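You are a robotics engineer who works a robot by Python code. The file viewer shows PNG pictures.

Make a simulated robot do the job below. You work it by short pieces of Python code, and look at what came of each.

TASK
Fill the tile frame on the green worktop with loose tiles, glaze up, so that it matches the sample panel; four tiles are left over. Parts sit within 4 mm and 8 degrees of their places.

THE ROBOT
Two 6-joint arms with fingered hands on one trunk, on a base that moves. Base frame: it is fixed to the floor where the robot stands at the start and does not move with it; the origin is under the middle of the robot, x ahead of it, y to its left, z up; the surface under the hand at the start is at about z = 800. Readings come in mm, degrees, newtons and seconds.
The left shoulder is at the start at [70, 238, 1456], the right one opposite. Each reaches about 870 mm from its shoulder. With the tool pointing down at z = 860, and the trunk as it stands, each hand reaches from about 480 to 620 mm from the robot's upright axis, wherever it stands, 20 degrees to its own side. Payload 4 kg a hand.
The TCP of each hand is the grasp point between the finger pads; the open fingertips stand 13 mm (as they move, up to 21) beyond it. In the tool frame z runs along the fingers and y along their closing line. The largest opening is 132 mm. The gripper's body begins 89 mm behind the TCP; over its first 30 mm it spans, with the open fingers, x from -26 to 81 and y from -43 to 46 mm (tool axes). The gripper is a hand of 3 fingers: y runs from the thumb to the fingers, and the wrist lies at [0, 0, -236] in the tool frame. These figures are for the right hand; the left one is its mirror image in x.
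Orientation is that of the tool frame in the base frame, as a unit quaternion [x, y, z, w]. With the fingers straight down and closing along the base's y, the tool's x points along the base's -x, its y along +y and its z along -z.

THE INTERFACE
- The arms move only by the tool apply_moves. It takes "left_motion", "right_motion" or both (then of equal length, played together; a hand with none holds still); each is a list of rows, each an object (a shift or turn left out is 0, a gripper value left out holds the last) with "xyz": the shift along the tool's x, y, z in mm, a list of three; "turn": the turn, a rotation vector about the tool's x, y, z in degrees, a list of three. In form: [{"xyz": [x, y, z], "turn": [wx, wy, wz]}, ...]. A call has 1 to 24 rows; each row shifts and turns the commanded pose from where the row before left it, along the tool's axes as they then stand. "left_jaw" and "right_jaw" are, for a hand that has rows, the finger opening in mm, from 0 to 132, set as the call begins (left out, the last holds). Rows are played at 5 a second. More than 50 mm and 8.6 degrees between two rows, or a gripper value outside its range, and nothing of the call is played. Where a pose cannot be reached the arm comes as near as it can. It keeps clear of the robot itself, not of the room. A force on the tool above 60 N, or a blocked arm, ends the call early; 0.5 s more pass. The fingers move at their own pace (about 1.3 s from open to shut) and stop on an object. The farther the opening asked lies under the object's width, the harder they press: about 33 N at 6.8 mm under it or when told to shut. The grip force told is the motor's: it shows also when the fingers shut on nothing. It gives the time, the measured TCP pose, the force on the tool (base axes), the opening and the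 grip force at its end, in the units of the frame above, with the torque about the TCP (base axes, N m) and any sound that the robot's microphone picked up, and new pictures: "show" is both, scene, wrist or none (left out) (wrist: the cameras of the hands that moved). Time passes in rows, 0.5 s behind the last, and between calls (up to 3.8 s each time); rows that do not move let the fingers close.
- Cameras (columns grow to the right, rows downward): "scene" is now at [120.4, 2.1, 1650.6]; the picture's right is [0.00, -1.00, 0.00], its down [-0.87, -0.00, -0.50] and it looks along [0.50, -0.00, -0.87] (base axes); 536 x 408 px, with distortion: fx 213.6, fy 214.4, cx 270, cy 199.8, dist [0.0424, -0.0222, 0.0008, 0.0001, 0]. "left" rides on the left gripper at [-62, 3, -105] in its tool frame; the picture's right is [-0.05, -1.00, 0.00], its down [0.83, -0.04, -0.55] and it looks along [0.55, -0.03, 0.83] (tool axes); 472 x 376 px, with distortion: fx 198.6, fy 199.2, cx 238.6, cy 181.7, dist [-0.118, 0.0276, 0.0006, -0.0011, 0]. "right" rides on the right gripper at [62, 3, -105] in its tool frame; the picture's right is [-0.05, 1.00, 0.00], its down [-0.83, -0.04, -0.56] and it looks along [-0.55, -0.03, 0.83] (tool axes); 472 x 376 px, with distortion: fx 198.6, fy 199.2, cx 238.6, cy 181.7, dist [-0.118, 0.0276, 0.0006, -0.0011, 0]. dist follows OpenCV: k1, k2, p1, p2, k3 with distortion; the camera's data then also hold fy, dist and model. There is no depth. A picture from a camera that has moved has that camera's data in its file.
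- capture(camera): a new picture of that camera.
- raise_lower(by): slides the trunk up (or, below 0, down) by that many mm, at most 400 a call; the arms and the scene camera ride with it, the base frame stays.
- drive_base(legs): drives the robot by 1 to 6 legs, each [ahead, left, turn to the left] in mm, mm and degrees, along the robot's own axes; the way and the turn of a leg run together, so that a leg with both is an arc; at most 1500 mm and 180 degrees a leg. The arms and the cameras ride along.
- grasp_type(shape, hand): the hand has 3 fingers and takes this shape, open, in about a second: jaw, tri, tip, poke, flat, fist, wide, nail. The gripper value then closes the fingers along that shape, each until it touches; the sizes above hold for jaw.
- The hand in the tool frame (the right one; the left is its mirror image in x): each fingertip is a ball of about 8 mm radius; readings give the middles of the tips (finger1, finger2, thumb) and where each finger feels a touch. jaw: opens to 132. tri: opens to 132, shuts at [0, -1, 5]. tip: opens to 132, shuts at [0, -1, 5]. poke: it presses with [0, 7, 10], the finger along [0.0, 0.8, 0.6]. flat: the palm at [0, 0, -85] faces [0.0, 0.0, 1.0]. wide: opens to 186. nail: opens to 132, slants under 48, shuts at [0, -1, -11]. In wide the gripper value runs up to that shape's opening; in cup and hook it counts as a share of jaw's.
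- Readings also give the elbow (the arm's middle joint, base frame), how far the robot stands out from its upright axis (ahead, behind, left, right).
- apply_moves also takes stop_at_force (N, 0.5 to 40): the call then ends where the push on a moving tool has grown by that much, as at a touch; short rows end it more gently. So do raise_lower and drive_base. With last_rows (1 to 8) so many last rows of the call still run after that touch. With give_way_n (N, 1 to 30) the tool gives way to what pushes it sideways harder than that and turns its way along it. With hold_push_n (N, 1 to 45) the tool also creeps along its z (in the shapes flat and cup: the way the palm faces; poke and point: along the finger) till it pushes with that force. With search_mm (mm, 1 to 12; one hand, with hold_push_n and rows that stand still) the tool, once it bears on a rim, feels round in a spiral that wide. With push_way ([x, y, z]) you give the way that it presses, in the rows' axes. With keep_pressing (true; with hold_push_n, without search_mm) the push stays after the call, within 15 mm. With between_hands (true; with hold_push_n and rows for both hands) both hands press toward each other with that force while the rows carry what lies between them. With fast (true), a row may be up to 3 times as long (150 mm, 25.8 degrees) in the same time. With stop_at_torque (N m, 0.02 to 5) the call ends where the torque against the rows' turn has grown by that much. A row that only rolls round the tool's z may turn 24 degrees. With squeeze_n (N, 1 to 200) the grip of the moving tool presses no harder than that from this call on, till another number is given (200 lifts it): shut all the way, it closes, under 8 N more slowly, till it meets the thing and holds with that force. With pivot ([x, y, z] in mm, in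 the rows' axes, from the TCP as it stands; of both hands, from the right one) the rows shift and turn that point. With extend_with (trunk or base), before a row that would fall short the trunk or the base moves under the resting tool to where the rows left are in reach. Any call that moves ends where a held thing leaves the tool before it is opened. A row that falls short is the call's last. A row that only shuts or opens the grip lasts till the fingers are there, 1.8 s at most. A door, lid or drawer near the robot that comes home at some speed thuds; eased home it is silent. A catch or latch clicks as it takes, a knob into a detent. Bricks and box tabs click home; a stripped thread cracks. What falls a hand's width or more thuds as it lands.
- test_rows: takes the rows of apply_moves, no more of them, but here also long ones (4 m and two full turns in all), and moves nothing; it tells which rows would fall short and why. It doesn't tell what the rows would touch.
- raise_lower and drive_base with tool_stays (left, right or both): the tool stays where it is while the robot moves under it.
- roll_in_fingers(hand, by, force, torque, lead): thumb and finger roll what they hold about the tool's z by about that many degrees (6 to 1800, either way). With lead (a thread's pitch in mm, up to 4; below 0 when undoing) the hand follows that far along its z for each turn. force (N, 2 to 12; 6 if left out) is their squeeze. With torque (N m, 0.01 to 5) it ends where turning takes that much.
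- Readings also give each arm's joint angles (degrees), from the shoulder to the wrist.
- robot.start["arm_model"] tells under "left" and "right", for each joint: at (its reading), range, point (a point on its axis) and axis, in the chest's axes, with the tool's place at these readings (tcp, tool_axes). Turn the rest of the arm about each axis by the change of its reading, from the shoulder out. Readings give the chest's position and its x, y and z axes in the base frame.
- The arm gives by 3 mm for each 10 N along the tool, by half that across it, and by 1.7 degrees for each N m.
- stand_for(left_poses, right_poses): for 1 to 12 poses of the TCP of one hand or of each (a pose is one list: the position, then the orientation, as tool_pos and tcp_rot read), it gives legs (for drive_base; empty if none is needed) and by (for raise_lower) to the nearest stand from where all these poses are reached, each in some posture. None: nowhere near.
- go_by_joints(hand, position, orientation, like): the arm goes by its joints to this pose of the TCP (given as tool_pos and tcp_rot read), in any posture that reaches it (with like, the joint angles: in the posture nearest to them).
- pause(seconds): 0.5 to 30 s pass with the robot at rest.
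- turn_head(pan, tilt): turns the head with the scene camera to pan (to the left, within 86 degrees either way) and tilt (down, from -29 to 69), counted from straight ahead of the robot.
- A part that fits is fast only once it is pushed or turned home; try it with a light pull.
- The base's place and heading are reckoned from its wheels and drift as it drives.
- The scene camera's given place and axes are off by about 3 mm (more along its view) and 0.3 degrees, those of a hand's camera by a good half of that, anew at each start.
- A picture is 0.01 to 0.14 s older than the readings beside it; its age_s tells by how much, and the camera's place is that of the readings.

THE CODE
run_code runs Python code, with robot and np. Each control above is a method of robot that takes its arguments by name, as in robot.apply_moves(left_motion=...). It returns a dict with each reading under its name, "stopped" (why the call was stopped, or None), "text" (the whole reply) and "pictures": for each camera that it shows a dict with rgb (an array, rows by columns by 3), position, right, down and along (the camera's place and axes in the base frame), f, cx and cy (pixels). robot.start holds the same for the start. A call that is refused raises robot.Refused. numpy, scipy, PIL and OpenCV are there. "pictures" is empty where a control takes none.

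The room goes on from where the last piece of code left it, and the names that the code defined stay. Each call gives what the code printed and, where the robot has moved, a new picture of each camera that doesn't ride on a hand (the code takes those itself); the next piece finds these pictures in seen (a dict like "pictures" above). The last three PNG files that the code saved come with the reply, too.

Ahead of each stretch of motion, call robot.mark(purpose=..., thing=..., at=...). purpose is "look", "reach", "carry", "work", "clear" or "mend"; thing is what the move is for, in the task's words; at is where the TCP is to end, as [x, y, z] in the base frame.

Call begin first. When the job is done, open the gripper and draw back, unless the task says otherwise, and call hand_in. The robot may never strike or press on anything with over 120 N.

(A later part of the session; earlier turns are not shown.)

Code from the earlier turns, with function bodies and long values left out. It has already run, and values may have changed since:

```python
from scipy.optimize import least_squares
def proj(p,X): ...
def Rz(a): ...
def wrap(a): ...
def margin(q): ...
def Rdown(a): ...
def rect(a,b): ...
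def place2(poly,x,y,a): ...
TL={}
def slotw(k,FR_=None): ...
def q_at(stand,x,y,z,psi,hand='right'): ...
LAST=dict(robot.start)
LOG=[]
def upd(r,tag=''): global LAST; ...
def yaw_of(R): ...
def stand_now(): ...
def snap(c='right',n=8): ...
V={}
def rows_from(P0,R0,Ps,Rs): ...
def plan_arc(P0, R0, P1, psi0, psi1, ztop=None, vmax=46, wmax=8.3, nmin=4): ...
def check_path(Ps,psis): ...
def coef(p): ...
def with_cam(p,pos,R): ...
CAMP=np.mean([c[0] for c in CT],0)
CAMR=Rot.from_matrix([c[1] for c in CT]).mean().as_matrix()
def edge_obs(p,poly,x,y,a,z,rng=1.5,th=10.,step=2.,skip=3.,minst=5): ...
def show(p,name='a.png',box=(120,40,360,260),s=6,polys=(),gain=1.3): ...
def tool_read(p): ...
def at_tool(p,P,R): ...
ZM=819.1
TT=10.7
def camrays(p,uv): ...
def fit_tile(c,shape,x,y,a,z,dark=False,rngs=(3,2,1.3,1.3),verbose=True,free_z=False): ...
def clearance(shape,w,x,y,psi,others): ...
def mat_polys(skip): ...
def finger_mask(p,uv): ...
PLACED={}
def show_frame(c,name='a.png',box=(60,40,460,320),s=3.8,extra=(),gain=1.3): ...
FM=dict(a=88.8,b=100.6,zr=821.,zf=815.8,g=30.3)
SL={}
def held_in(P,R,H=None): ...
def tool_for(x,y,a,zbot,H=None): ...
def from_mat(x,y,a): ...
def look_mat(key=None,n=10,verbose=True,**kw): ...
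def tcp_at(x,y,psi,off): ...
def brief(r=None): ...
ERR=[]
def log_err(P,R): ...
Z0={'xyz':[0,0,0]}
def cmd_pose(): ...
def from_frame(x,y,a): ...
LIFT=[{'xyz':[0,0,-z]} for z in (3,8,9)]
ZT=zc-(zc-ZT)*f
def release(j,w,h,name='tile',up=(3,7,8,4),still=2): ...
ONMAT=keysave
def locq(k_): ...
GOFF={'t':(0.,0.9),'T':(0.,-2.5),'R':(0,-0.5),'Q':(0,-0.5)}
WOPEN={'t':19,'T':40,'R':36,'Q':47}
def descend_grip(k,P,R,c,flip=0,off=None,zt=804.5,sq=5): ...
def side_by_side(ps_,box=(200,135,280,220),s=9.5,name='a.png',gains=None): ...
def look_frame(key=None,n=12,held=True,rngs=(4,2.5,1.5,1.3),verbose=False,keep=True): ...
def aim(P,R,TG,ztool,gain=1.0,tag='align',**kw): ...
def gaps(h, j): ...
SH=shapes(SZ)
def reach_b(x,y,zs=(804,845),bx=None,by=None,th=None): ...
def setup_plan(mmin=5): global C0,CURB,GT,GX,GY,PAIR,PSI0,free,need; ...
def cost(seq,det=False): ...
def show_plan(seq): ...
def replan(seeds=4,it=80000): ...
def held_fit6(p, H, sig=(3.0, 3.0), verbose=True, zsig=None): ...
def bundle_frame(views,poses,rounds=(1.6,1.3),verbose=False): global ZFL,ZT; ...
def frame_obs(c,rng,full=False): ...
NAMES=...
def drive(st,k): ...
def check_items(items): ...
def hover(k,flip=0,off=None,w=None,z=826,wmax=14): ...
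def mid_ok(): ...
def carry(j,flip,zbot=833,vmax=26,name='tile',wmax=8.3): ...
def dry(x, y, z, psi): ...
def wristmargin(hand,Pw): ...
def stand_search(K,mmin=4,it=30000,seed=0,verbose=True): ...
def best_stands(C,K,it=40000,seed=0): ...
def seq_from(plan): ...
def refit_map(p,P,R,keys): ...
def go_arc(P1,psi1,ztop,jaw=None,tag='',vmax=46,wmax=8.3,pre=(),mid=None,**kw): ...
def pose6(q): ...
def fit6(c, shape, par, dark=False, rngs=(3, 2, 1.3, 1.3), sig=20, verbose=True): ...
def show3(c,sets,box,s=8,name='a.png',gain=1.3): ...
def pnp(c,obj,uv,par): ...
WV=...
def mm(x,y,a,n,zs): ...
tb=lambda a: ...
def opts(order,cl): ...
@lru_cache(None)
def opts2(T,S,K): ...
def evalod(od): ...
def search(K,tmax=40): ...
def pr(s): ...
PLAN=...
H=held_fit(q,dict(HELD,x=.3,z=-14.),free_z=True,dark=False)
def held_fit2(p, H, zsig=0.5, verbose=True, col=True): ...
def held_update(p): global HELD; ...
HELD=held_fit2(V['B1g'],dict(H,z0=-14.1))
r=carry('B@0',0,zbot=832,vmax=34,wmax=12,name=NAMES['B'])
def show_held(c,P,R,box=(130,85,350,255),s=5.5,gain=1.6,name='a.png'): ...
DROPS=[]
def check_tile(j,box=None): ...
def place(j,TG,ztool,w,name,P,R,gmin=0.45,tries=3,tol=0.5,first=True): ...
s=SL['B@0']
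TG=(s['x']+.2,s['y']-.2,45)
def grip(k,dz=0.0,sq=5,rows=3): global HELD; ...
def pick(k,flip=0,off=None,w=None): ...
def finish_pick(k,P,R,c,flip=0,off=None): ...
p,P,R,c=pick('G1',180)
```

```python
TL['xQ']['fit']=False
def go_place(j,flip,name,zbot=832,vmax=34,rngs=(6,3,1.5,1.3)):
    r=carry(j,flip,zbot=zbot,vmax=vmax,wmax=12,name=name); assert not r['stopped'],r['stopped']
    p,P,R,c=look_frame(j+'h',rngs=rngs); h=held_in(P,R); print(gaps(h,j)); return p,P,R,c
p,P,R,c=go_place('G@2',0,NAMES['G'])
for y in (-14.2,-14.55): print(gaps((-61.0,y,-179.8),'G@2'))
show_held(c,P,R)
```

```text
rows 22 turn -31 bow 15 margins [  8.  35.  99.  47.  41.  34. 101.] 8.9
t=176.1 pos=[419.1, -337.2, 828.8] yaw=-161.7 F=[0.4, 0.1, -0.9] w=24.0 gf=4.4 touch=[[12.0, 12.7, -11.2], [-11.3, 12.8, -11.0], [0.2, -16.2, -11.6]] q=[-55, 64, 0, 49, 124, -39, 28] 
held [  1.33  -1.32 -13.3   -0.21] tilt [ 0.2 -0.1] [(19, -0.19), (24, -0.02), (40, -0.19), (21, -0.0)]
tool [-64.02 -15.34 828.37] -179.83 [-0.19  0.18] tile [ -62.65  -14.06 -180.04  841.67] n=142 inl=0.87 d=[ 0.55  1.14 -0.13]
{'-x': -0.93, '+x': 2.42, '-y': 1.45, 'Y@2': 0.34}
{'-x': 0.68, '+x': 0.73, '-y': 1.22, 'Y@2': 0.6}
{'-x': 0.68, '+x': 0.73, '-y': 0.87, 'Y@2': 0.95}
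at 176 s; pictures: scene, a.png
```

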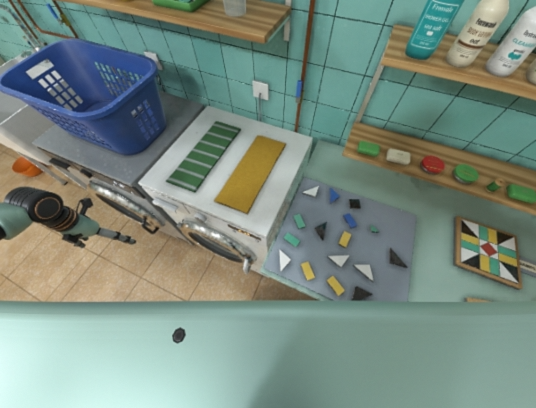

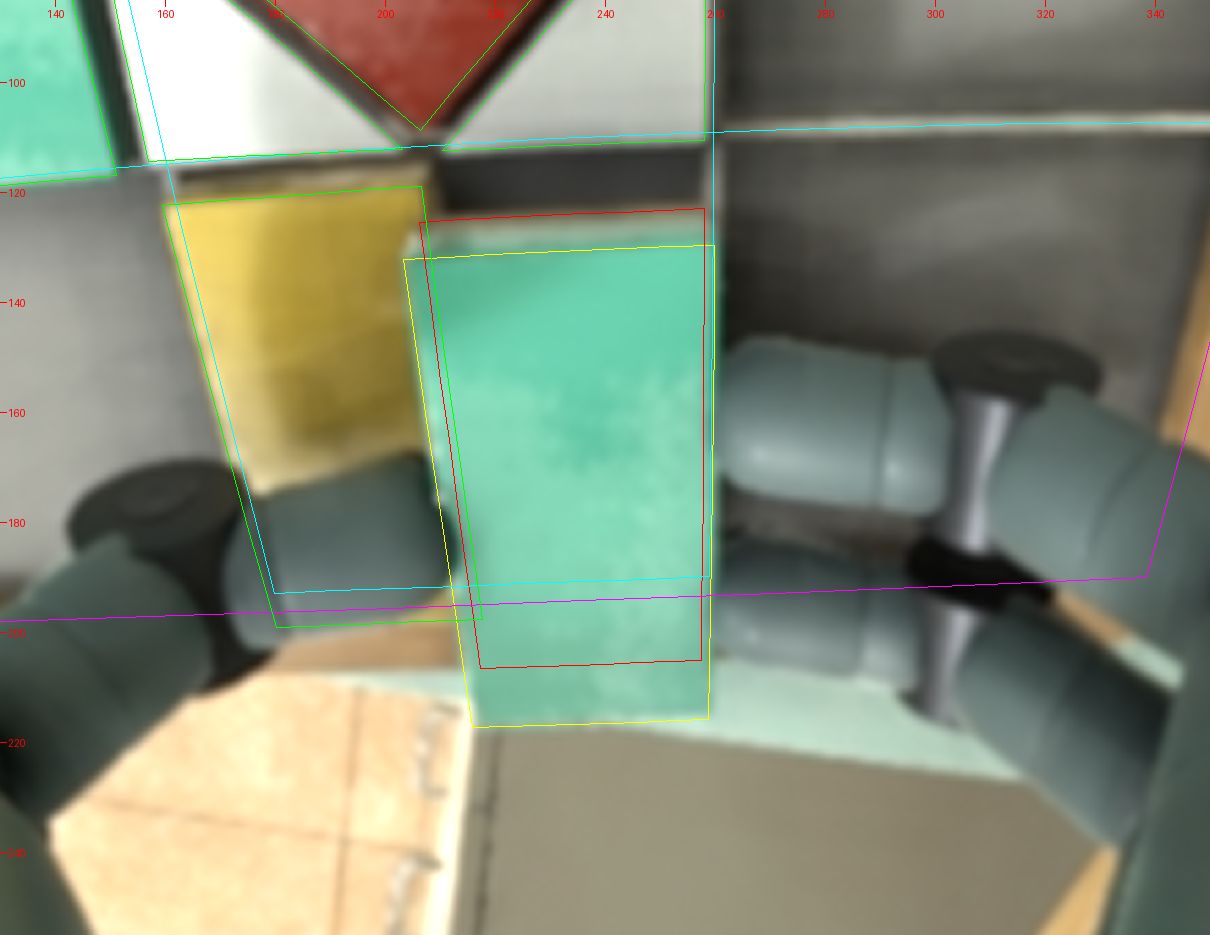

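```python
TG=(-61.0,-14.25,-179.8)
p,P,R,c,h=place('G@2',TG,820.8,36,NAMES['G'],P,R,gmin=0.38,tries=4,tol=0.25)
```

```text
t=177.6 pos=[421.2, -335.2, 822.4] yaw=-161.6 F=[0.1, -0.3, 0.2] w=24.0 gf=5.1 touch=[[12.2, 13.0, -11.0], [-11.5, 12.8, -10.3], [0.5, -15.4, -12.0]] q=[-52, 63, 0, 47, 121, -40, 28] 
held [  1.23  -1.28 -13.37   0.1 ] tilt [-0.6 -0.7] [(21, -0.11), (24, -0.01), (41, -0.09), (18, 0.0)]
tool [-61.86 -15.35 822.13] -179.88 [-0.27  0.14] tile [ -60.57  -14.1  -179.78  835.51] n=130 inl=0.88 d=[-0.11 -0.29  0.05]
  move [ 1.7  -0.24 -7.57] error [0.46 0.23 1.33] -0.29
  off target [0.43 0.15 0.02]
{'-x': 1.1, '+x': 0.29, '-y': 1.32, 'Y@2': 0.51}
t=178.2 pos=[423.1, -335.8, 819.9] yaw=-161.7 F=[-0.3, 0.9, -0.6] w=24.5 gf=4.7 touch=[[11.7, 12.3, -10.2], [-12.1, 12.7, -11.0], [0.1, -15.9, -11.8]] q=[-50, 62, 0, 46, 120, -40, 28] 
held [  1.34  -1.34 -13.31   0.12] tilt [-1.4 -0.4] [(20, -0.1), (24, -0.02), (41, -0.11), (24, -0.01)]
tool [-61.01 -15.29 819.84] -179.97 [-0.14  0.23] tile [ -59.64  -14.   -179.86  833.16] n=130 inl=0.88 d=[-0.53  0.63 -0.2 ]
  move [-0.31 -0.16 -1.33] error [ 1.16  0.22 -0.96] -0.08
  off target [ 1.36  0.25 -0.06]
{'-x': 2.05, '+x': -0.62, '-y': 1.45, 'Y@2': 0.39}
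t=178.9 pos=[420.4, -335.8, 821.3] yaw=-161.7 F=[0.0, -0.6, -1.1] w=24.1 gf=5.3 touch=[[11.8, 12.8, -11.2], [-11.8, 11.6, -10.6], [0.6, -15.6, -11.8]] q=[-51, 62, 0, 47, 120, -40, 28] 
held [  1.24  -1.77 -13.2    0.17] tilt [ 3.4 -1.2] [(22, -0.29), (24, 0.07), (37, -0.28), (22, 0.02)]
tool [-62.39 -15.09 820.64] -179.91 [-0.25  0.2 ] tile [ -61.09  -13.36 -179.74  833.84] n=130 inl=0.89 d=[ 0.36 -0.52 -0.22]
  move [-1.13 -0.26  0.96] error [-0.25  0.45 -0.16] 0.01
  off target [-0.09  0.89  0.06]
{'-x': 0.57, '+x': 0.81, '-y': 2.03, 'Y@2': -0.2}
t=179.7 pos=[422.2, -337.1, 821.5] yaw=-161.7 F=[0.5, -0.1, 0.1] w=24.1 gf=5.4 touch=[[11.4, 12.7, -11.3], [-12.1, 11.7, -11.4], [0.0, -16.1, -12.4]] q=[-51, 62, 0, 46, 120, -40, 28] 
held [  1.28  -1.75 -13.31   0.23] tilt [ 3.  -1.2] [(22, -0.35), (24, -0.0), (37, -0.2), (24, 0.02)]
tool [-61.68 -16.4  821.01] -179.91 [-0.2   0.17] tile [ -60.36  -14.69 -179.68  834.32] n=129 inl=0.88 d=[-0.04 -0.15  0.09]
  move [ 0.13 -0.79  0.  ] error [ 0.58 -0.52  0.37] 0.05
  off target [ 0.64 -0.44  0.12]
{'-x': 1.29, '+x': 0.06, '-y': 0.68, 'Y@2': 1.15}
at 180 s; pictures: scene, a.png
```

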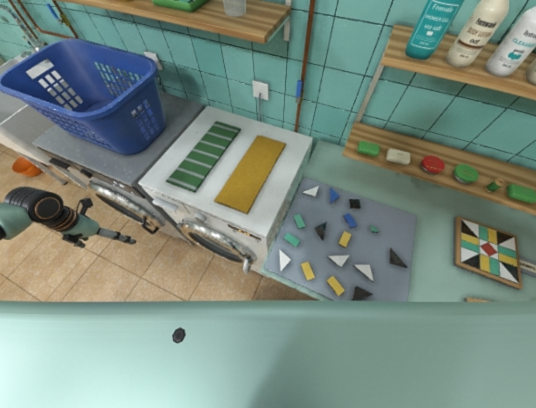

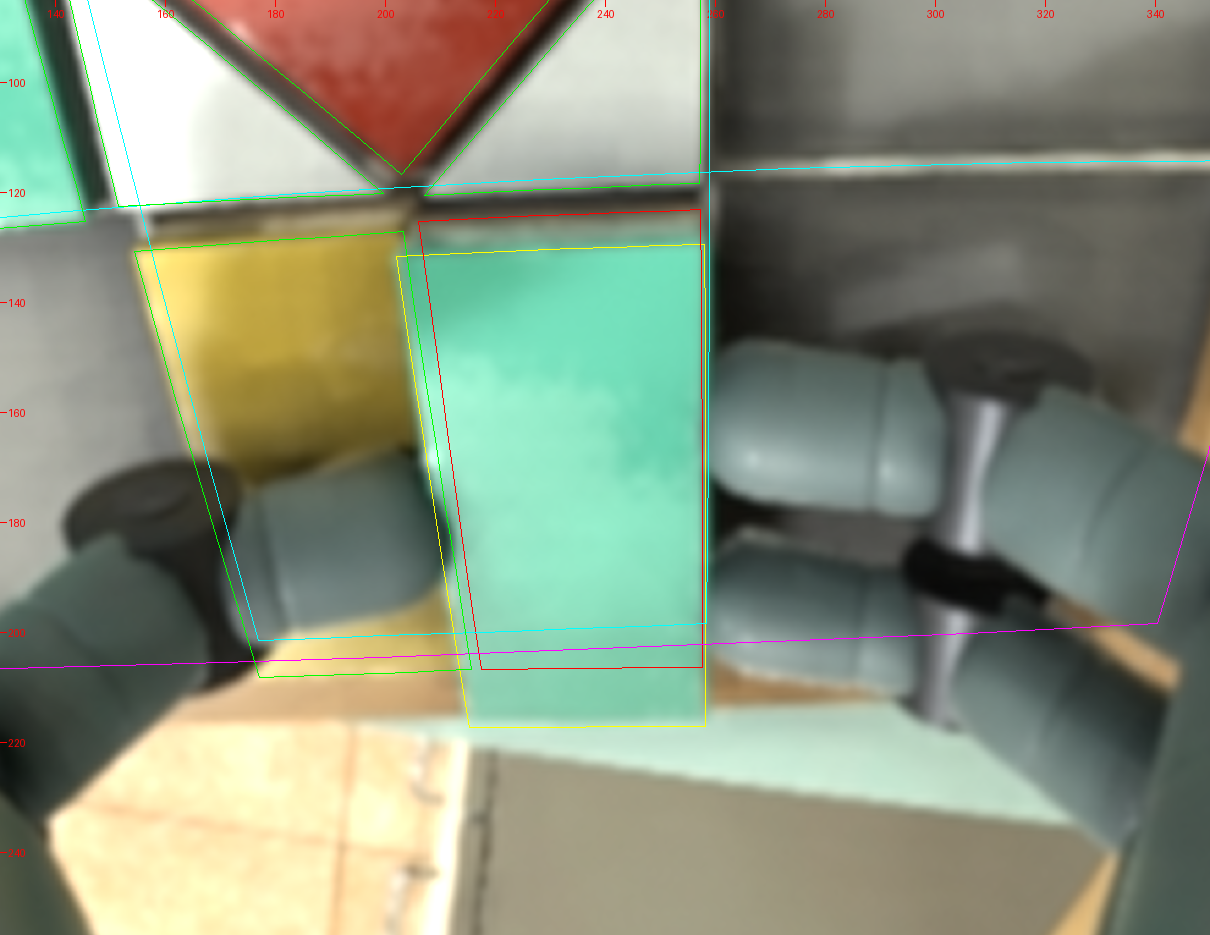

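```python
st=stand_now()
def qf(P_,a): x,y,aa=from_frame(P_[0],P_[1],a); return np.delete(q_at(st,x,y,P_[2],aa),2)
np.set_printoptions(suppress=True,linewidth=200)
for e in ERR[-22:]:
    if 'got' not in e or abs(e['P'][0])>150 or abs(e['P'][1])>150: continue
    try:
        q0=qf(e['P'],e['a0']); q1=qf(e['P1'],e['psi1']); q2=qf(e['got'],e['a1'])
        print(f"{e['tag']:6s}",'cmd',(q1-q0)[[0,1,2]].round(2),'err',(q2-q1)[[0,1,2]].round(2),'| d',(e['P1']-e['P']).round(1),'e',(e['got']-e['P1']).round(2))
    except Exception as ex: pass
print([(t,r['clock'],r['chest position'],r['right_joint angles']) for t,r in LOG[-5:]])
```

```text
align  cmd [ 2.78 -1.65 -1.2 ] err [-0.44  0.32  0.53] | d [ 1.6  0.9 -5.5] e [1.   1.26 0.59]
trim   cmd [ 0.35 -0.25 -0.41] err [ 0.26 -0.13 -0.25] | d [-0.8 -0.9 -0.5] e [ 0.01 -0.58 -0.17]
down   cmd [ 8.11 -4.82 -5.17] err [ 0.64 -0.4  -0.55] | d [  2.   -2.1 -15.5] e [-0.32 -0.42 -1.42]
trim   cmd [-0.12  0.07  0.23] err [ 0.1  -0.06 -0.21] | d [0.4 0.6 0.1] e [-0.48 -0.62 -0.09]
align  cmd [ 7.68 -3.37 -7.01] err [-0.57  0.06  0.57] | d [ -1.4  -1.  -14.9] e [-0.64  0.88 -0.33]
trim   cmd [ 1.09 -0.24 -1.04] err [ 0.57 -0.08 -0.58] | d [ 0.9 -0.9 -0.5] e [ 0.5  -0.76  0.16]
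align  cmd [ 5.19 -2.73 -3.62] err [-0.55  0.11  0.64] | d [ -0.2   3.  -13.6] e [-0.11  1.15 -0.14]
trim   cmd [ 0.63 -0.16 -0.68] err [-0.66  0.21  0.74] | d [ 0.2 -1.  -0.2] e [0.29 0.97 0.46]
trim   cmd [ 0.76 -0.22 -0.86] err [ 0.5  -0.25 -0.56] | d [-0.2 -1.2 -0.4] e [-0.7  -0.33 -1.  ]
align  cmd [ 3.84 -2.07 -2.86] err [-0.14  0.14  0.28] | d [-0.3 -1.8 -7. ] e [1.02 0.57 0.4 ]
align  cmd [ 6.19 -4.73 -2.6 ] err [-0.09  0.12  0.18] | d [  2.4   1.4 -12.1] e [0.58 0.58 0.36]
trim   cmd [-0.06  0.01 -0.09] err [ 0.34 -0.22 -0.17] | d [-0.5 -0.5  0. ] e [ 0.38 -0.03 -0.54]
align  cmd [ 4.07 -1.89 -2.61] err [-0.66  0.36  0.54] | d [ 1.7 -0.2 -7.6] e [0.46 0.23 1.33]
trim   cmd [ 0.65 -0.35 -0.51] err [ 0.57 -0.19 -0.26] | d [-0.3 -0.2 -1.3] e [ 1.16  0.22 -0.96]
trim   cmd [-0.55  0.19  0.24] err [-0.16  0.01  0.17] | d [-1.1 -0.3  1. ] e [-0.25  0.45 -0.16]
trim   cmd [ 0.35 -0.1  -0.38] err [ 0.14  0.03 -0.14] | d [ 0.1 -0.8  0. ] e [ 0.58 -0.52  0.37]
[('carry', 176.1, [65.8, 305.2, 1405.1], [-55.2, 64.3, 0.0, 49.0, 124.3, -38.7, 27.8]), ('align', 177.6, [65.6, 305.1, 1405.1], [-51.8, 62.9, 0.0, 47.0, 120.7, -40.0, 28.4]), ('trim', 178.2, [65.6, 305.1, 1405.1], [-50.5, 62.3, 0.0, 46.1, 119.7, -40.5, 28.3]), ('trim', 178.9, [65.7, 305.1, 1405.1], [-51.3, 62.5, 0.0, 46.6, 120.2, -40.2, 28.3]), ('trim', 179.7, [65.7, 305.1, 1405.1], [-50.8, 62.4, 0.0, 46.1, 120.1, -40.5, 28.0])]
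at 180 s; pictures: none, as the robot has not moved
```

```python
def step(P,R,d,da=0,tag='trim',rows=None):
    Pc,Rc=cmd_pose(); Pr,Rr=tool_read(snap(n=1)); Ro=Rz(np.radians(wrap(yaw_of(Rr)-yaw_of(R)))); d=np.array(d,float); fr=rows or [(1,1)]
    Ps=[Pc+Ro@(d*[f,f,g]) for f,g in fr]; Rs=[Rz(np.radians(da*f))@Rc for f,g in fr]
    r=upd(robot.apply_moves(right_motion=rows_from(Pc,Rc,Ps,Rs)),tag); brief(); ERR.append(dict(tag=tag+'1',P=P,P1=P+d,psi1=yaw_of(R)+da,a0=yaw_of(R)))
    p,P,R,c=look_frame(); log_err(P,R); return p,P,R,c,held_in(P,R)
def held_fit2(p,H,zsig=0.5,verbose=True,col=True):
    # 6-axis fit with priors; returns the tile's middle (x,y), top height z, yaw a, tilts
    R0=Rdown(0); v=R0@np.array([H.get('xt',H['x']),H.get('yt',H['y']),H['z']]); par=np.array([v[0],v[1],v[2],H['a'],0,0]); poly=SH[H['s']]; z0=-H.get('z0',H['z']); tri_=H['s'] in 'tT'
    finger_mask(p,np.zeros((1,2))); coef(p); q_=dict(p,wv=WV[H['k'][0]] if col else None)
    cam=lambda q:(pose6(q).T@(R0@CAMP-q[:3]),pose6(q).T@R0@CAMR)
    for rng in (3,2,1.3,1.3):
        o=edge_obs(with_cam(q_,*cam(par)),poly,0,0,0,0,rng=rng,th=TT,step=1.,skip=2.5,minst=1.2 if H['k'][0]=='B' else 3); dr=camrays(p,o['uv'])
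        wgt=np.array([min(1,12/max(1,(o['ids']==i).sum()))**.5 for i in o['ids']])
        def raw(q):
            pos,Rc=cam(q); D=dr@Rc.T; E=pos[:2]-D[:,:2]*(pos[2]/D[:,2])[:,None]; return ((E-o['pts'])*o['ns']).sum(1)*o['k']
        def res(q):
            r=raw(q); ap=(q[:3]+pose6(q)@np.r_[poly[0]*.8,0])[0]
            return np.r_[np.sign(r)*np.sqrt(np.log1p((r/max(.3,rng/6))**2))*wgt*.6,q[4]/(1.5 if tri_ else .5),q[5]/.6,(q[2]-z0)/zsig,(ap-0.15)/.3*tri_]
        par=least_squares(res,par).x
    r=raw(par); w=R0.T@par[:3]; m=R0.T@(par[:3]-TT/2*pose6(par)[:,2])
    out=dict(H,x=m[0],y=m[1],xt=w[0],yt=w[1],z=w[2],a=par[3],tx=par[4],ty=par[5])
    if verbose: print('held',np.round([m[0],m[1],w[2],par[3]],2),'tilt',par[4:].round(1),[(int((o['ids']==i).sum()),round(float(np.median(r[o['ids']==i])),2)) for i in range(len(poly)) if (o['ids']==i).any()])
    return out
held_update(p); h=held_in(P,R); print(np.round(h,2),gaps(h,'G@2'))
p,P,R,c,h=step(P,R,[0.95*(TG[0]-h[0]),0.7*(TG[1]-h[1]),0]); g=gaps(h,'G@2'); print(g)
if min(g.values())>=0.35 and g['-y']>=0.7: p,P,R,c=release('G@2',36,h,name=NAMES['G'])
```

```text
held [  1.49  -1.82 -13.56  -0.12] tilt [ 0.2 -0.6] [(21, -0.69), (24, -0.0), (38, -0.22), (24, 0.21)]
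[ -60.15  -14.62 -180.03  834.58] {'-x': 1.56, '+x': -0.07, '-y': 0.89, 'Y@2': 0.92}
t=180.0 pos=[422.0, -337.1, 821.5] yaw=-161.7 F=[-1.1, 0.3, -0.1] w=23.8 gf=4.9 touch=[[10.8, 13.0, -10.5], [-12.3, 13.1, -10.8], [-0.5, -15.9, -12.5]] q=[-51, 62, 0, 46, 120, -40, 28] 
held [  1.19  -1.5  -13.12   0.28] tilt [ 0.2 -0. ] [(17, -0.19), (24, 0.0), (37, -0.19), (23, -0.0)]
tool [-61.8  -16.32 821.01] -179.91 [-0.18  0.17] tile [ -60.56  -14.86 -179.64  834.13] n=129 inl=0.89 d=[ 0.02 -0.01  0.08]
  move [-0.8   0.26  0.  ] error [ 0.69 -0.18 -0.01] -0.0
{'-x': 1.07, '+x': 0.25, '-y': 0.48, 'Y@2': 1.35}
at 180 s; pictures: scene
```

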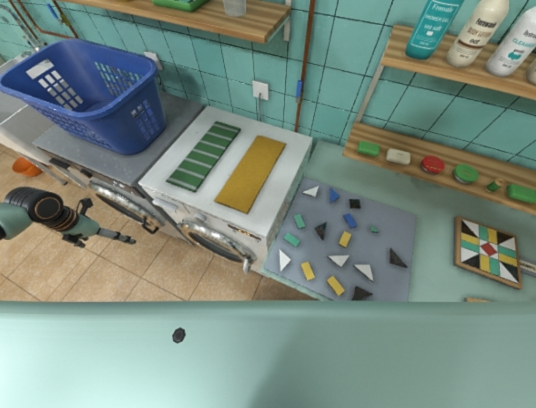

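```python
q=snap(n=40); R0=Rdown(0); c0=at_tool(q,np.zeros(3),R0); H=dict(HELD,xt=1.3,yt=-1.5,z=-13.4,a=0.)
v=R0@np.array([H['xt'],H['yt'],H['z']])
for nm,qq in (('now',q),('hover',V['G@2h']),('grip',V['G1g'])):
  cq=at_tool(qq,np.zeros(3),R0)
  for wv in (None,WV['G']):
    o=edge_obs(dict(cq,wv=wv),SH['R'],v[0],v[1],0,v[2],rng=2.5,th=TT,step=2.,skip=2.,minst=3)
    print(nm,'col' if wv is not None else 'any')
    for i in range(4): m=o['ids']==i; print('   ',i,(o['d'][m]*10).round().astype(int).tolist())
show(c0,box=(185,110,280,230),s=10,polys=[(place2(SH['R'],v[0],v[1],0),v[2],'red')],gain=1.1)
```

```text
now any
    0 [0, 3, 3, -1, -2, -2, -2, -2, -2, -1]
    1 [0, -1, -1, -1, -2, -2, 0, -1, -1, 0, -2, -1, 0]
    2 [1, 1, 1, 0, -1, -1, 0, 0, 1, -1, -1, -1, 0, -1, 1, -2, -1, 2, 1, -8]
    3 [-10, -10, -13, -9, -13, -13, -13, -11, -11, -10, -9, -9, -8]
now col
    0 [0, 0, 0, -2, -2, -2, -2, -3, -3, -2]
    1 [1, 0, -1, 0, -1, -1, 1, 2, 1, 1, -2, 0, 1]
    2 [1, 1, 1, -1, -1, -2, -2, -2, -2, -2, -3, -2, -2, -2, -1, -3, -4, -3, -2, -2]
    3 [-4, -4, -4, -4, -2, -2, 0, -1, 1, 3, -2]
hover any
    0 [6, 7, 7, 8, 3, 3, 2, 2, 2, 3]
    1 [1, 2, 1, -1, -1, -3, 10, 12, 8, 7, -1, -1, 7]
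    2 [-2, -2, -3, -3, -3, -3, -3, -3, -2, -2, 1, -1, -2, -1, 0, 1, -8, -5, -4, -3]
    3 [4, 1, 2, 3, 4, 4, 6, 1, 7, 9, 14, 20]
hover col
    0 [-3, -4, -1, -2, 2, 2, 2, 2, 2, 2]
    1 [3, 3, 2, 0, 1, 1, 3, 3, 11, -1, 1, -1, -2]
    2 [-3, -3, -3, -3, -4, -4, -4, -4, -4, -4, -5, -8, -4, -2, -2, -2, -3, -3, -1, 3, 2, 0]
    3 [-1, -2, -2, -2, -3, -3, -2, -3, 1, 3, 7, 12]
grip any
    0 [-2, -1, 1, 2, 2, 7, 7, 2, 2, 4, 3]
    1 [3, 2, 2, 3, 4, 3, 3, 3, 3, 0, 1, 2, 4]
    2 [1, 1, 1, 0, 0, 0, 0, 1, -1, -1, -2, 2, 1, 0, 1, 1, 3, 1, 3, 1]
    3 [7, 8, 4, 8, 4, 5, 7, 8, 4, 6, 3, 3, 4]
grip col
    0 [-1, -1, 0, 1, 1, 3, 2, 1, 1, 2, 2]
    1 [3, 3, 2, 3, 3, 3, 3, 3, 2, 0, 1, 2, 4]
    2 [0, -1, 0, -1, -1, -1, -1, -1, -1, -1, -3, 0, 1, -1, 0, -1, 0, -1, -1, -1]
    3 [2, 1, 1, 2, 2, 3, 3, 3, 0, 1, 0, 0, 2]
at 180 s; pictures: a.png
```

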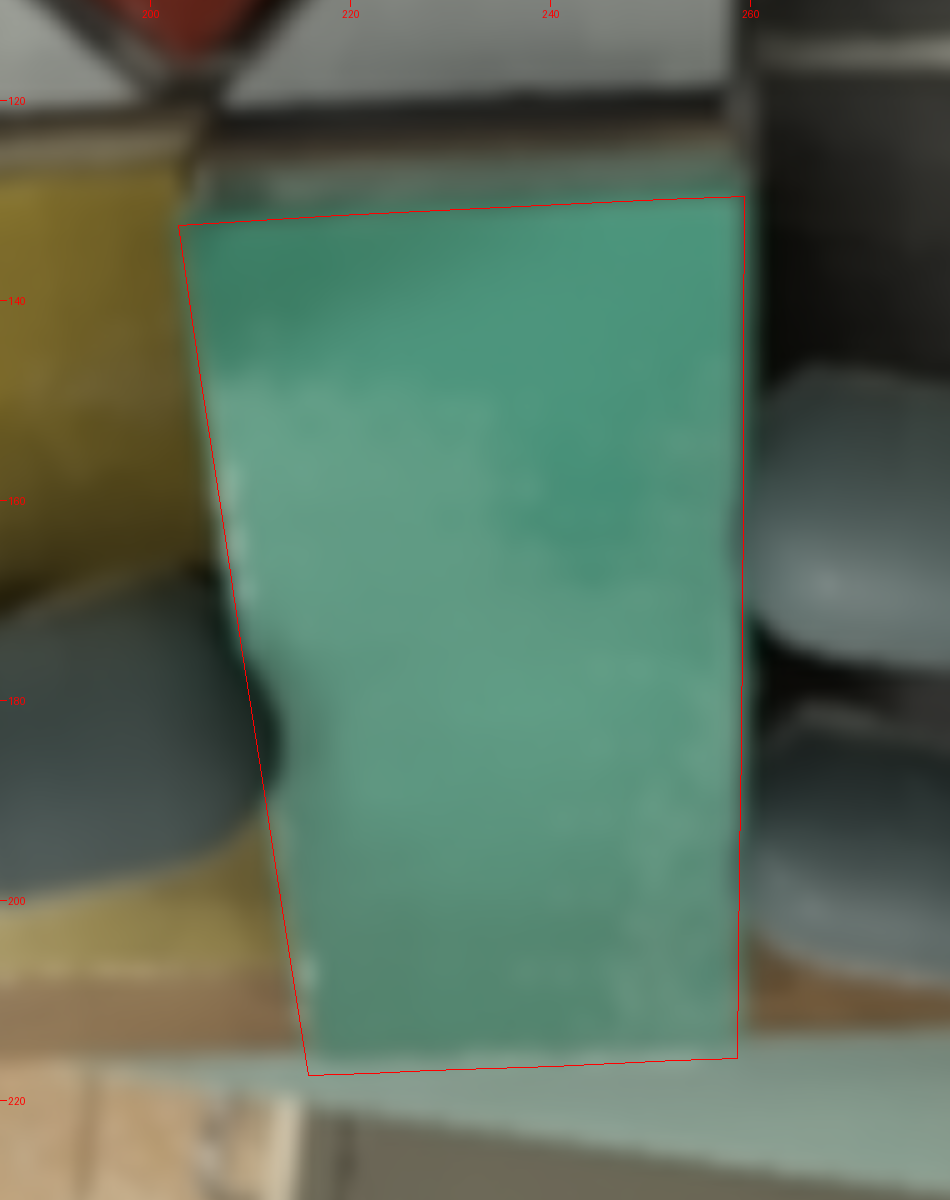

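```python
def settle(P,R,d,da=0,wig=1.1,tag='trim'):
    Pc,Rc=cmd_pose(); Pr,Rr=tool_read(snap(n=1)); Ro=Rz(np.radians(wrap(yaw_of(Rr)-yaw_of(R)))); d=np.array(d,float)
    Ps=[Pc+Ro@d]*2; Rs=[Rz(np.radians(da+wig))@Rc,Rz(np.radians(da))@Rc]
    r=upd(robot.apply_moves(right_motion=rows_from(Pc,Rc,Ps,Rs)),tag); brief(); ERR.append(dict(tag='wig',P=P,P1=P+d,psi1=yaw_of(R)+da,a0=yaw_of(R)))
    p,P,R,c=look_frame(); log_err(P,R); return p,P,R,c,held_in(P,R)
HFIX=dict(HELD,x=1.2,xt=1.2,y=-1.5,yt=-1.5,z=-13.2,a=0.05,tx=0,ty=0)
p,P,R,c,h=settle(P,R,[0.2,0.35,0]); HELD=dict(HFIX); h=held_in(P,R); g=gaps(h,'G@2'); print(np.round(h,2),g)
```

```text
t=180.9 pos=[421.1, -335.8, 822.0] yaw=-161.7 F=[-0.1, 0.0, -0.3] w=23.8 gf=5.6 touch=[[10.8, 13.0, -10.7], [-12.0, 13.1, -11.2], [-0.1, -15.7, -12.4]] q=[-51, 62, 0, 46, 120, -40, 28] 
held [  1.18  -1.51 -13.1    0.22] tilt [0.2 0. ] [(18, -0.2), (24, 0.01), (38, -0.29), (21, 0.02)]
tool [-62.8  -15.35 820.81] -179.9 [-0.34  0.22] tile [ -61.54  -13.88 -179.68  833.91] n=129 inl=0.84 d=[ 0.14  0.11 -1.25]
  move [0.2  0.35 0.  ] error [-1.2   0.62 -0.19] 0.02
[ -61.52  -13.9  -179.85  834.01] {'-x': 0.16, '+x': 1.27, '-y': 1.55, 'Y@2': 0.27}
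at 181 s; pictures: scene
```

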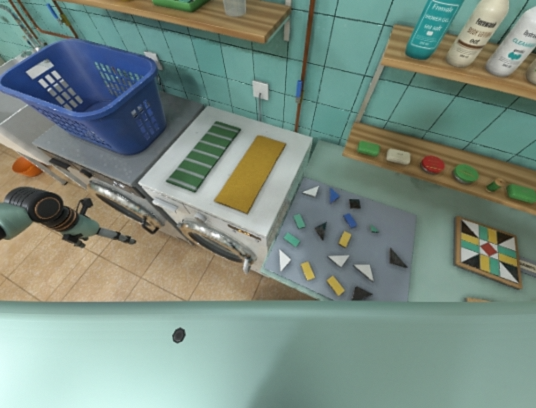

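```python
p,P,R,c,h=settle(P,R,[TG[0]-h[0],TG[1]-h[1],0]); HELD=dict(HFIX); h=held_in(P,R); g=gaps(h,'G@2'); print(np.round(h,2),g)
if min(g.values())>=0.35 and g['-y']>=0.7: p,P,R,c=release('G@2',36,h,name=NAMES['G'])
```

```text
t=181.5 pos=[421.2, -336.6, 822.0] yaw=-161.7 F=[0.0, -0.2, -0.2] w=23.8 gf=4.4 touch=[[10.5, 13.7, -11.5], [-11.8, 12.9, -10.3], [0.3, -15.7, -12.2]] q=[-51, 62, 0, 46, 121, -40, 27] 
held [  1.18  -1.52 -13.11   0.21] tilt [ 0.2 -0. ] [(18, -0.2), (24, -0.05), (38, -0.3), (22, 0.01)]
tool [-62.44 -15.67 821.49] -179.88 [0.09 0.28] tile [ -61.28  -14.21 -179.67  834.61] n=128 inl=0.89 d=[ 0.14  0.01 -0.19]
  move [ 0.52 -0.35  0.  ] error [-0.16  0.03  0.68] 0.02
[ -61.26  -14.23 -179.83  834.7 ] {'-x': 0.42, '+x': 1.0, '-y': 1.21, 'Y@2': 0.61}
t=183.8 pos=[420.3, -337.2, 843.7] yaw=-161.6 F=[0.2, 0.8, 0.0] w=34.6 gf=0.2 touch=None q=[-62, 68, 0, 53, 133, -36, 26] 
tool [-62.48 -16.   843.35] -179.81 [0.07 0.18] tile  n=175 inl=0.88 d=[ 0.26  0.48 -0.41]
tile [ -61.52  -14.29 -179.67  822.58] [(53, -0.1), (24, -0.1), (53, -0.21), (24, -0.2)] mad 0.19
[ -61.94  -14.27  821.52 -179.64   -0.25    0.5 ] [(53, -0.0), (24, -0.0), (53, -0.0), (24, -0.0)]
top [[-90.6, -28.5, 821.8], [-33.1, -28.1, 821.3], [-33.3, -0.1, 821.2], [-90.8, -0.5, 821.7]]
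bot [[-90.7, -28.5, 811.1], [-33.2, -28.1, 810.6], [-33.4, -0.1, 810.5], [-90.9, -0.5, 811.0]]
off slot [-0.55  0.38  0.33] shift in tool [-0.26  0.06  0.16] {'-x': 0.12, '+x': 1.22, '-y': 1.07, 'Y@2': 0.76}
at 184 s; pictures: scene, a.png
```

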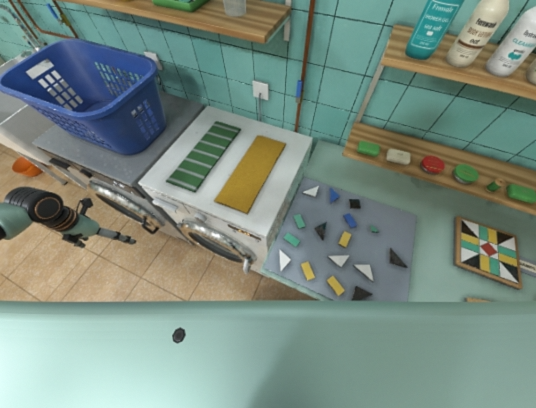

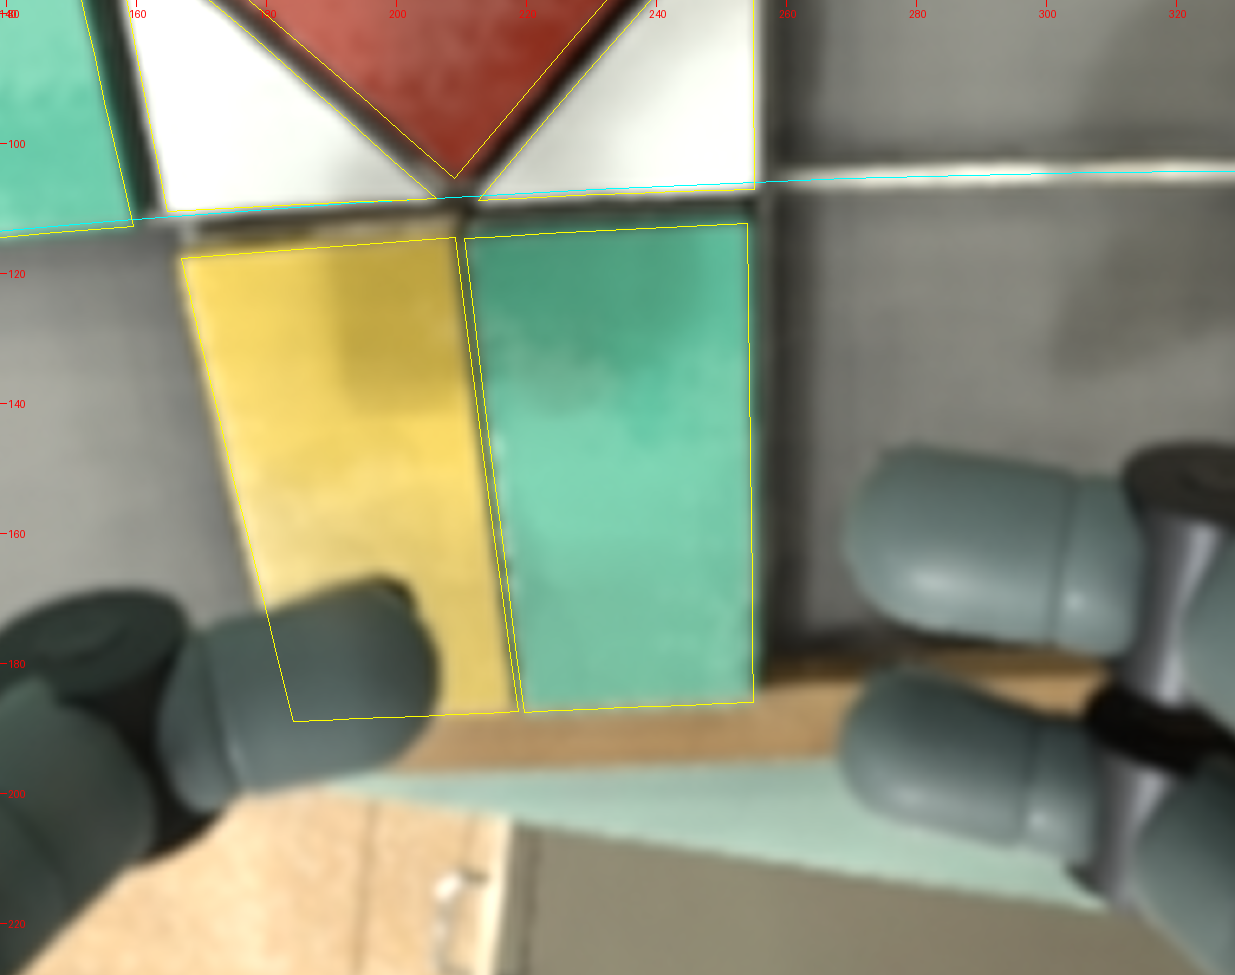

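```python
def go_arc(P1,psi1,ztop,jaw=None,tag='',vmax=46,wmax=8.3,pre=(),mid=None,tail=0,short=0,**kw):
    P0,R0=cmd_pose(); a0=yaw_of(R0); Pa=P0+R0@np.sum([r['xyz'] for r in pre],0) if pre else P0
    q1=q_at(stand_now(),*P1,psi1); assert q1 is not None,'out of reach'
    best=None
    for d in (wrap(psi1-a0),wrap(psi1-a0)+360,wrap(psi1-a0)-360):
        if abs(d)>345: continue
        sg=np.sign(d) or 1
        for bow in (0,15,30,50,75,-15,-30,-50):
            Ps,Rs,psis=plan_arc(Pa,R0,np.array(P1,float),a0,a0+d-sg*(tail+short),ztop,vmax=vmax,wmax=wmax,bow=bow); c=check_path(np.vstack([Pa,Ps]),np.r_[a0,psis])
            if c is not None and c[1]<60:
                sc=len(Ps)+abs(bow)/50+max(0,10-c[0][0])*.5+max(0,3-c[0].min())*3+max(0,c[1]-20)*.2
                if tail: Ps=np.vstack([Ps,Ps[-1]]); Rs=Rs+[Rdown(a0+d-sg*short)]
                if best is None or sc<best[0]: best=(sc,Ps,Rs,c,d,bow)
                if sc<len(psis)+abs(bow)/50+.01: break
    assert best is not None,'no path'
    _,Ps,Rs,c,d,bow=best; print('rows',len(Ps)+len(pre),'turn',round(d),'bow',bow,'margins',c[0],c[1]); assert c[0].min()>0.5
    rows=list(pre)+rows_from(Pa,R0,Ps,Rs); n=len(rows); parts=[rows] if n<=24 else [rows[:n//2],rows[n//2:]]
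    if max(np.linalg.norm(r_.get('turn',0)) for r_ in rows)>8.55: kw['fast']=True
    if n>24:
        tx=robot.test_rows(right_motion=rows_from(P0,R0,list(Ps[::-2][::-1]),Rs[::-2][::-1]))['text']; assert 'every row is in reach' in tx,tx
    for i,rw in enumerate(parts):
        tx=robot.test_rows(right_motion=rw)['text']; assert 'every row is in reach' in tx,tx
        a=dict(right_motion=rw,**kw)
        if jaw is not None and i==0: a['right_jaw']=float(jaw)
        r=upd(robot.apply_moves(**a),tag); brief()
        if r['stopped']: break
        if mid and i<len(parts)-1 and not mid(): r=dict(r,stopped='mid check'); break
    return r
def carry(j,flip,zbot=833,vmax=26,name='tile',wmax=8.3,pre=None):
    s=SL[j]; Pt,psi=tool_for(s['x'],s['y'],s['a']+flip,zbot); x,y,a=from_frame(Pt[0],Pt[1],psi)
    robot.mark(purpose='carry',thing=name,at=[float(x),float(y),818.])
    return go_arc([x,y,Pt[2]],a,Pt[2]+3,tag='carry',vmax=vmax,wmax=wmax,pre=LIFT if pre is None else pre,mid=mid_ok,tail=1.15,short=1.2)
def align(P,R,TG,ztool,tag='align'):
    P1,psi=tool_for(*TG,0); P1[2]=ztool; da=wrap(psi-yaw_of(R)); sg=np.sign(da) or 1; d=P1-P
    Pc,Rc=cmd_pose(); Pr,Rr=tool_read(snap(n=1)); Ro=Rz(np.radians(wrap(yaw_of(Rr)-yaw_of(R))))
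    fr=[(.7,.3),(1,.75),(1,1)] if abs(d[2])>9 else [(.9,.55),(1,1)] if abs(d[2])>2 else [(1,1)]
    Ps=[Pc+Ro@(d*[f,f,g]) for f,g in fr]; Rs=[Rz(np.radians((da-sg*1.15)*f))@Rc for f,g in fr]; Ps.append(Ps[-1]); Rs.append(Rz(np.radians(da))@Rc)
    r=upd(robot.apply_moves(right_motion=rows_from(Pc,Rc,Ps,Rs)),tag); brief(); ERR.append(dict(tag=tag+'T',P=P,P1=P1,psi1=psi,a0=yaw_of(R)))
    p,P,R,c=look_frame(); log_err(P,R); h=held_in(P,R); print('  off target',np.round([h[0]-TG[0],h[1]-TG[1],wrap(h[2]-TG[2])],2)); return p,P,R,c,h
def place(j,TG,ztool,w,name,P,R,gmin=0.45,tries=2,tol=0.45,first=True):
    for i in range(tries):
        f=first and i==0
        p,P,R,c,h=align(P,R,TG,ztool if f or abs(P[2]-ztool)>0.9 else P[2],tag='align' if f else 'trim'); g=gaps(h,j); print(g)
        if LAST['stopped'] or abs(LAST['right_contact_force'][2])>4: print('CHECK'); break
        if min(g.values())>=gmin and np.hypot(h[0]-TG[0],h[1]-TG[1])<tol:
            show_held(c,P,R,name='b.png',s=4); return release(j,w,h,name=name)+(None,)
    show_held(c,P,R); return p,P,R,c,h
def dry_stand(stn,items):
    # dry-run the planned poses as they will stand to the robot at the new stand
    s0=stand_now(); P0,R0=cmd_pose(); a0=yaw_of(R0); out=[]
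    for k,j,f1,f2 in items:
        for nm,(x,y,a),zs in ((k,from_mat(TL[k]['x'],TL[k]['y'],TL[k]['a']+f1),(804,830)),)+(((j,(*slotw(j)[:2],slotw(j)[2]+f2),(816,843)),) if j in SL else ()):
            l=Rz(np.radians(stn[2])).T@np.array([x-stn[0],y-stn[1],0]); w=Rz(np.radians(s0[2]))@l+[s0[0],s0[1],0]; aa=a-stn[2]+s0[2]; qs=[q_at(s0,w[0],w[1],z,aa) for z in zs]
            if qs[0] is None or qs[1] is None: out.append((nm,'NONE')); continue
            mid_=Rz(np.radians(s0[2]))@np.array([430,-450,0])+[s0[0],s0[1],830]; d=-(qs[0][6]-LAST['right_joint angles'][6]); d=wrap(aa-a0)+360*round((d-wrap(aa-a0))/360)
            rows=rows_from(P0,R0,[mid_]*2+[np.r_[w[:2],zs[1]],np.r_[w[:2],zs[0]]],[Rdown(a0+d*f) for f in (.33,.66,1,1)])
            tx=robot.test_rows(right_motion=rows)['text'].split('\n')[0]; out.append((nm,round(float(min(margin(q).min() for q in qs)),1),'ok' if 'every row' in tx else tx[:110]))
    print(stn,out)
for stn,items in PLAN[1:]: dry_stand(stn,items)
```

```text
(30, 390, 34) [('W1', 16.6, 'right hand would fall short: row 1 (row 1: joint 1 at its end (1 is at the shoulder); short by 462.0 mm and 20'), ('W@1', 4.7, 'right hand would fall short: row 1, 3, 4 (row 1: joint 1 at its end (1 is at the shoulder); short by 462.0 mm '), ('G4', 9.0, 'right hand would fall short: row 1 (row 1: joint 1 at its end (1 is at the shoulder); short by 462.0 mm and 17')]
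(0, 200, 36) [('G4', -4.2, 'right hand would fall short: row 1, 3, 4 (row 1: joint 1 at its end (1 is at the shoulder); short by 462.0 mm '), ('G@3', 21.3, 'right hand would fall short: row 1 (row 1: joint 1 at its end (1 is at the shoulder); short by 462.0 mm and 25'), ('G3', 3.5, 'right hand would fall short: row 1 (row 1: joint 1 at its end (1 is at the shoulder); short by 462.0 mm and 6.'), ('G@0', 14.7, 'right hand would fall short: row 1 (row 1: joint 1 at its end (1 is at the shoulder); short by 462.0 mm and 2.'), ('B3', 10.8, 'right hand would fall short: row 1 (row 1: joint 1 at its end (1 is at the shoulder); short by 462.0 mm and 50'), ('B@2', 6.3, 'right hand would fall short: row 1, 3 (row 1: joint 1 at its end (1 is at the shoulder); short by 462.0 mm and'), ('Y4', 6.3, 'right hand would fall short: row 1 (row 1: joint 1 at its end (1 is at the shoulder); short by 462.0 mm and 11'), ('Y@3', 11.8, 'right hand would fall short: row 1 (row 1: joint 1 at its end (1 is at the shoulder); short by 462.0 mm and 25')]
(-50, 140, 28) [('W3', 14.4, 'right hand would fall short: row 1 (row 1: joint 1 at its end (1 is at the shoulder); short by 462.0 mm and 16'), ('W@2', 12.5, 'right hand would fall short: row 1 (row 1: joint 1 at its end (1 is at the shoulder); short by 462.0 mm and 69'), ('B2', 27.9, 'right hand would fall short: row 1 (row 1: joint 1 at its end (1 is at the shoulder); short by 462.0 mm and 67'), ('B@1', 6.3, 'right hand would fall short: row 1 (row 1: joint 1 at its end (1 is at the shoulder); short by 462.0 mm and 13'), ('Y2', 9.4, 'right hand would fall short: row 1 (row 1: joint 1 at its end (1 is at the shoulder); short by 462.0 mm and 48'), ('Y@1', 39.0, 'right hand would fall short: row 1 (row 1: joint 1 at its end (1 is at the shoulder); short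 by 462.0 mm and 28')]
(-90, 50, 52) [('W2', 9.4, 'right hand would fall short: row 1 (row 1: joint 1 at its end (1 is at the shoulder); short by 462.0 mm and 79'), ('W@0', 6.5, 'right hand would fall short: row 1 (row 1: joint 1 at its end (1 is at the shoulder); short by 462.0 mm and 6.'), ('B4', 25.5, 'right hand would fall short: row 1 (row 1: joint 1 at its end (1 is at the shoulder); short by 462.0 mm and 29'), ('B@3', 22.7, 'right hand would fall short: row 1 (row 1: joint 1 at its end (1 is at the shoulder); short by 462.0 mm and 34'), ('W4', 3.8, 'right hand would fall short: row 1 (row 1: joint 1 at its end (1 is at the shoulder); short by 462.0 mm and 4.'), ('W@3', 19.8, 'right hand would fall short: row 1 (row 1: joint 1 at its end (1 is at the shoulder); short by 462.0 mm and 22'), ('Y3', 9.1, 'right hand would fall short: row 1 (row 1: joint 1 at its end (1 is at the shoulder); short by 462.0 mm and 57'), ('Y@0', 10.0, 'right hand would fall short: row 1 (row 1: joint 1 at its end (1 is at the shoulder); short by 462.0 mm and 47')]
at 184 s; pictures: scene
```

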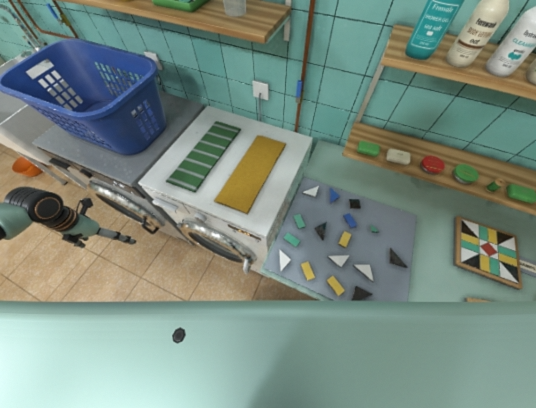

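```python
def best_stand(items,st0,skip_pick=()):
    g=np.meshgrid(st0[0]+np.arange(-60,61,5),st0[1]+np.arange(-60,61,5),st0[2]+np.arange(-6,6.1,1),indexing='ij'); gx,gy,gt=[a.ravel() for a in g]; M=np.full(len(gx),99.)
    def m_(x,y,a,zs):
        m,be=reach_b(x,y,zs=zs,bx=gx,by=gy,th=gt); return np.minimum(m,171-abs(wrap(be-a-90)))
    for k,j,f1,f2 in items:
        if k not in skip_pick: M=np.minimum(M,m_(*from_mat(TL[k]['x'],TL[k]['y'],TL[k]['a']+f1),(804,830)))
        if j in SL: s=slotw(j); M=np.minimum(M,m_(s[0],s[1],s[2]+f2,(814,843)))
    i=M.argmax(); print('best',gx[i],gy[i],gt[i],M[i].round(1)); return (float(gx[i]),float(gy[i]),float(gt[i]))
def dry_stand(stn,items,skip_pick=()):
    s0=stand_now(); P0,R0=cmd_pose(); a0=yaw_of(R0); out=[]; sh=(Rz(np.radians(s0[2]))@np.array([67,-238,0]))[:2]+s0[:2]
    pol=lambda X:np.array([np.hypot(*(X[:2]-sh)),np.arctan2(X[1]-sh[1],X[0]-sh[0])])
    for k,j,f1,f2 in items:
        L=([] if k in skip_pick else [(k,from_mat(TL[k]['x'],TL[k]['y'],TL[k]['a']+f1),(804,830))])+([(j,(*slotw(j)[:2],slotw(j)[2]+f2),(816,843))] if j in SL else [])
        for nm,(x,y,a),zs in L:
            l=Rz(np.radians(stn[2])).T@np.array([x-stn[0],y-stn[1],0]); w=Rz(np.radians(s0[2]))@l+[s0[0],s0[1],0]; aa=a-stn[2]+s0[2]; qs=[q_at(s0,w[0],w[1],z,aa) for z in zs]
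            if qs[0] is None or qs[1] is None: out.append((nm,'NONE')); continue
            d=np.degrees(pol(w)[1]-pol(P0)[1])-(qs[0][6]-LAST['right_joint angles'][6]); d=wrap(aa-a0)+360*round((d-wrap(aa-a0))/360); fs=np.linspace(0,1,9)[1:]
            pp=[pol(P0)*(1-f)+pol(w)*f for f in fs]; Ps=[np.r_[sh+r_*np.array([np.cos(b_),np.sin(b_)]),min(P0[2],835)] for r_,b_ in pp]+[np.r_[w[:2],zs[1]],np.r_[w[:2],zs[0]]]
            tx=robot.test_rows(right_motion=rows_from(P0,R0,Ps,[Rdown(a0+d*f) for f in list(fs)+[1,1]]))['text'].split('\n')[0]; out.append((nm,round(float(min(margin(q).min() for q in qs)),1),'ok' if 'every row' in tx else tx[22:100]))
    print(stn,out)
for i in range(1,5):
    stn,items=PLAN[i]; sk=('G4',) if i==2 else (); stn=best_stand(items,stn,sk); PLAN[i]=(stn,items); dry_stand(stn,items,sk)
```

```text
best 35 395 33.0 6.0
(35.0, 395.0, 33.0) [('W1', 16.8, 'ok'), ('W@1', 5.8, 'ok'), ('G4', 7.9, 'ok')]
best -5 200 37.0 6.4
(-5.0, 200.0, 37.0) [('G@3', 21.9, 'ok'), ('G3', 4.8, 'ok'), ('G@0', 14.1, 'ok'), ('B3', 12.2, 'ok'), ('B@2', 7.0, 'ok'), ('Y4', 8.2, 'ok'), ('Y@3', 12.4, 'ok')]
best -40 150 26.0 9.1
(-40.0, 150.0, 26.0) [('W3', 12.7, 'ok'), ('W@2', 11.5, 'ok'), ('B2', 26.6, 'ok'), ('B@1', 9.5, 'ok'), ('Y2', 7.7, 'ok'), ('Y@1', 40.7, 'ok')]
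best -95 50 53.0 5.7
(-95.0, 50.0, 53.0) [('W2', 9.8, 'ok'), ('W@0', 5.5, 'ok'), ('B4', 26.2, 'ok'), ('B@3', 23.4, 'ok'), ('W4', 5.2, 'ok'), ('W@3', 20.8, 'ok'), ('Y3', 10.7, 'ok'), ('Y@0', 10.0, 'ok')]
at 184 s; pictures: scene
```

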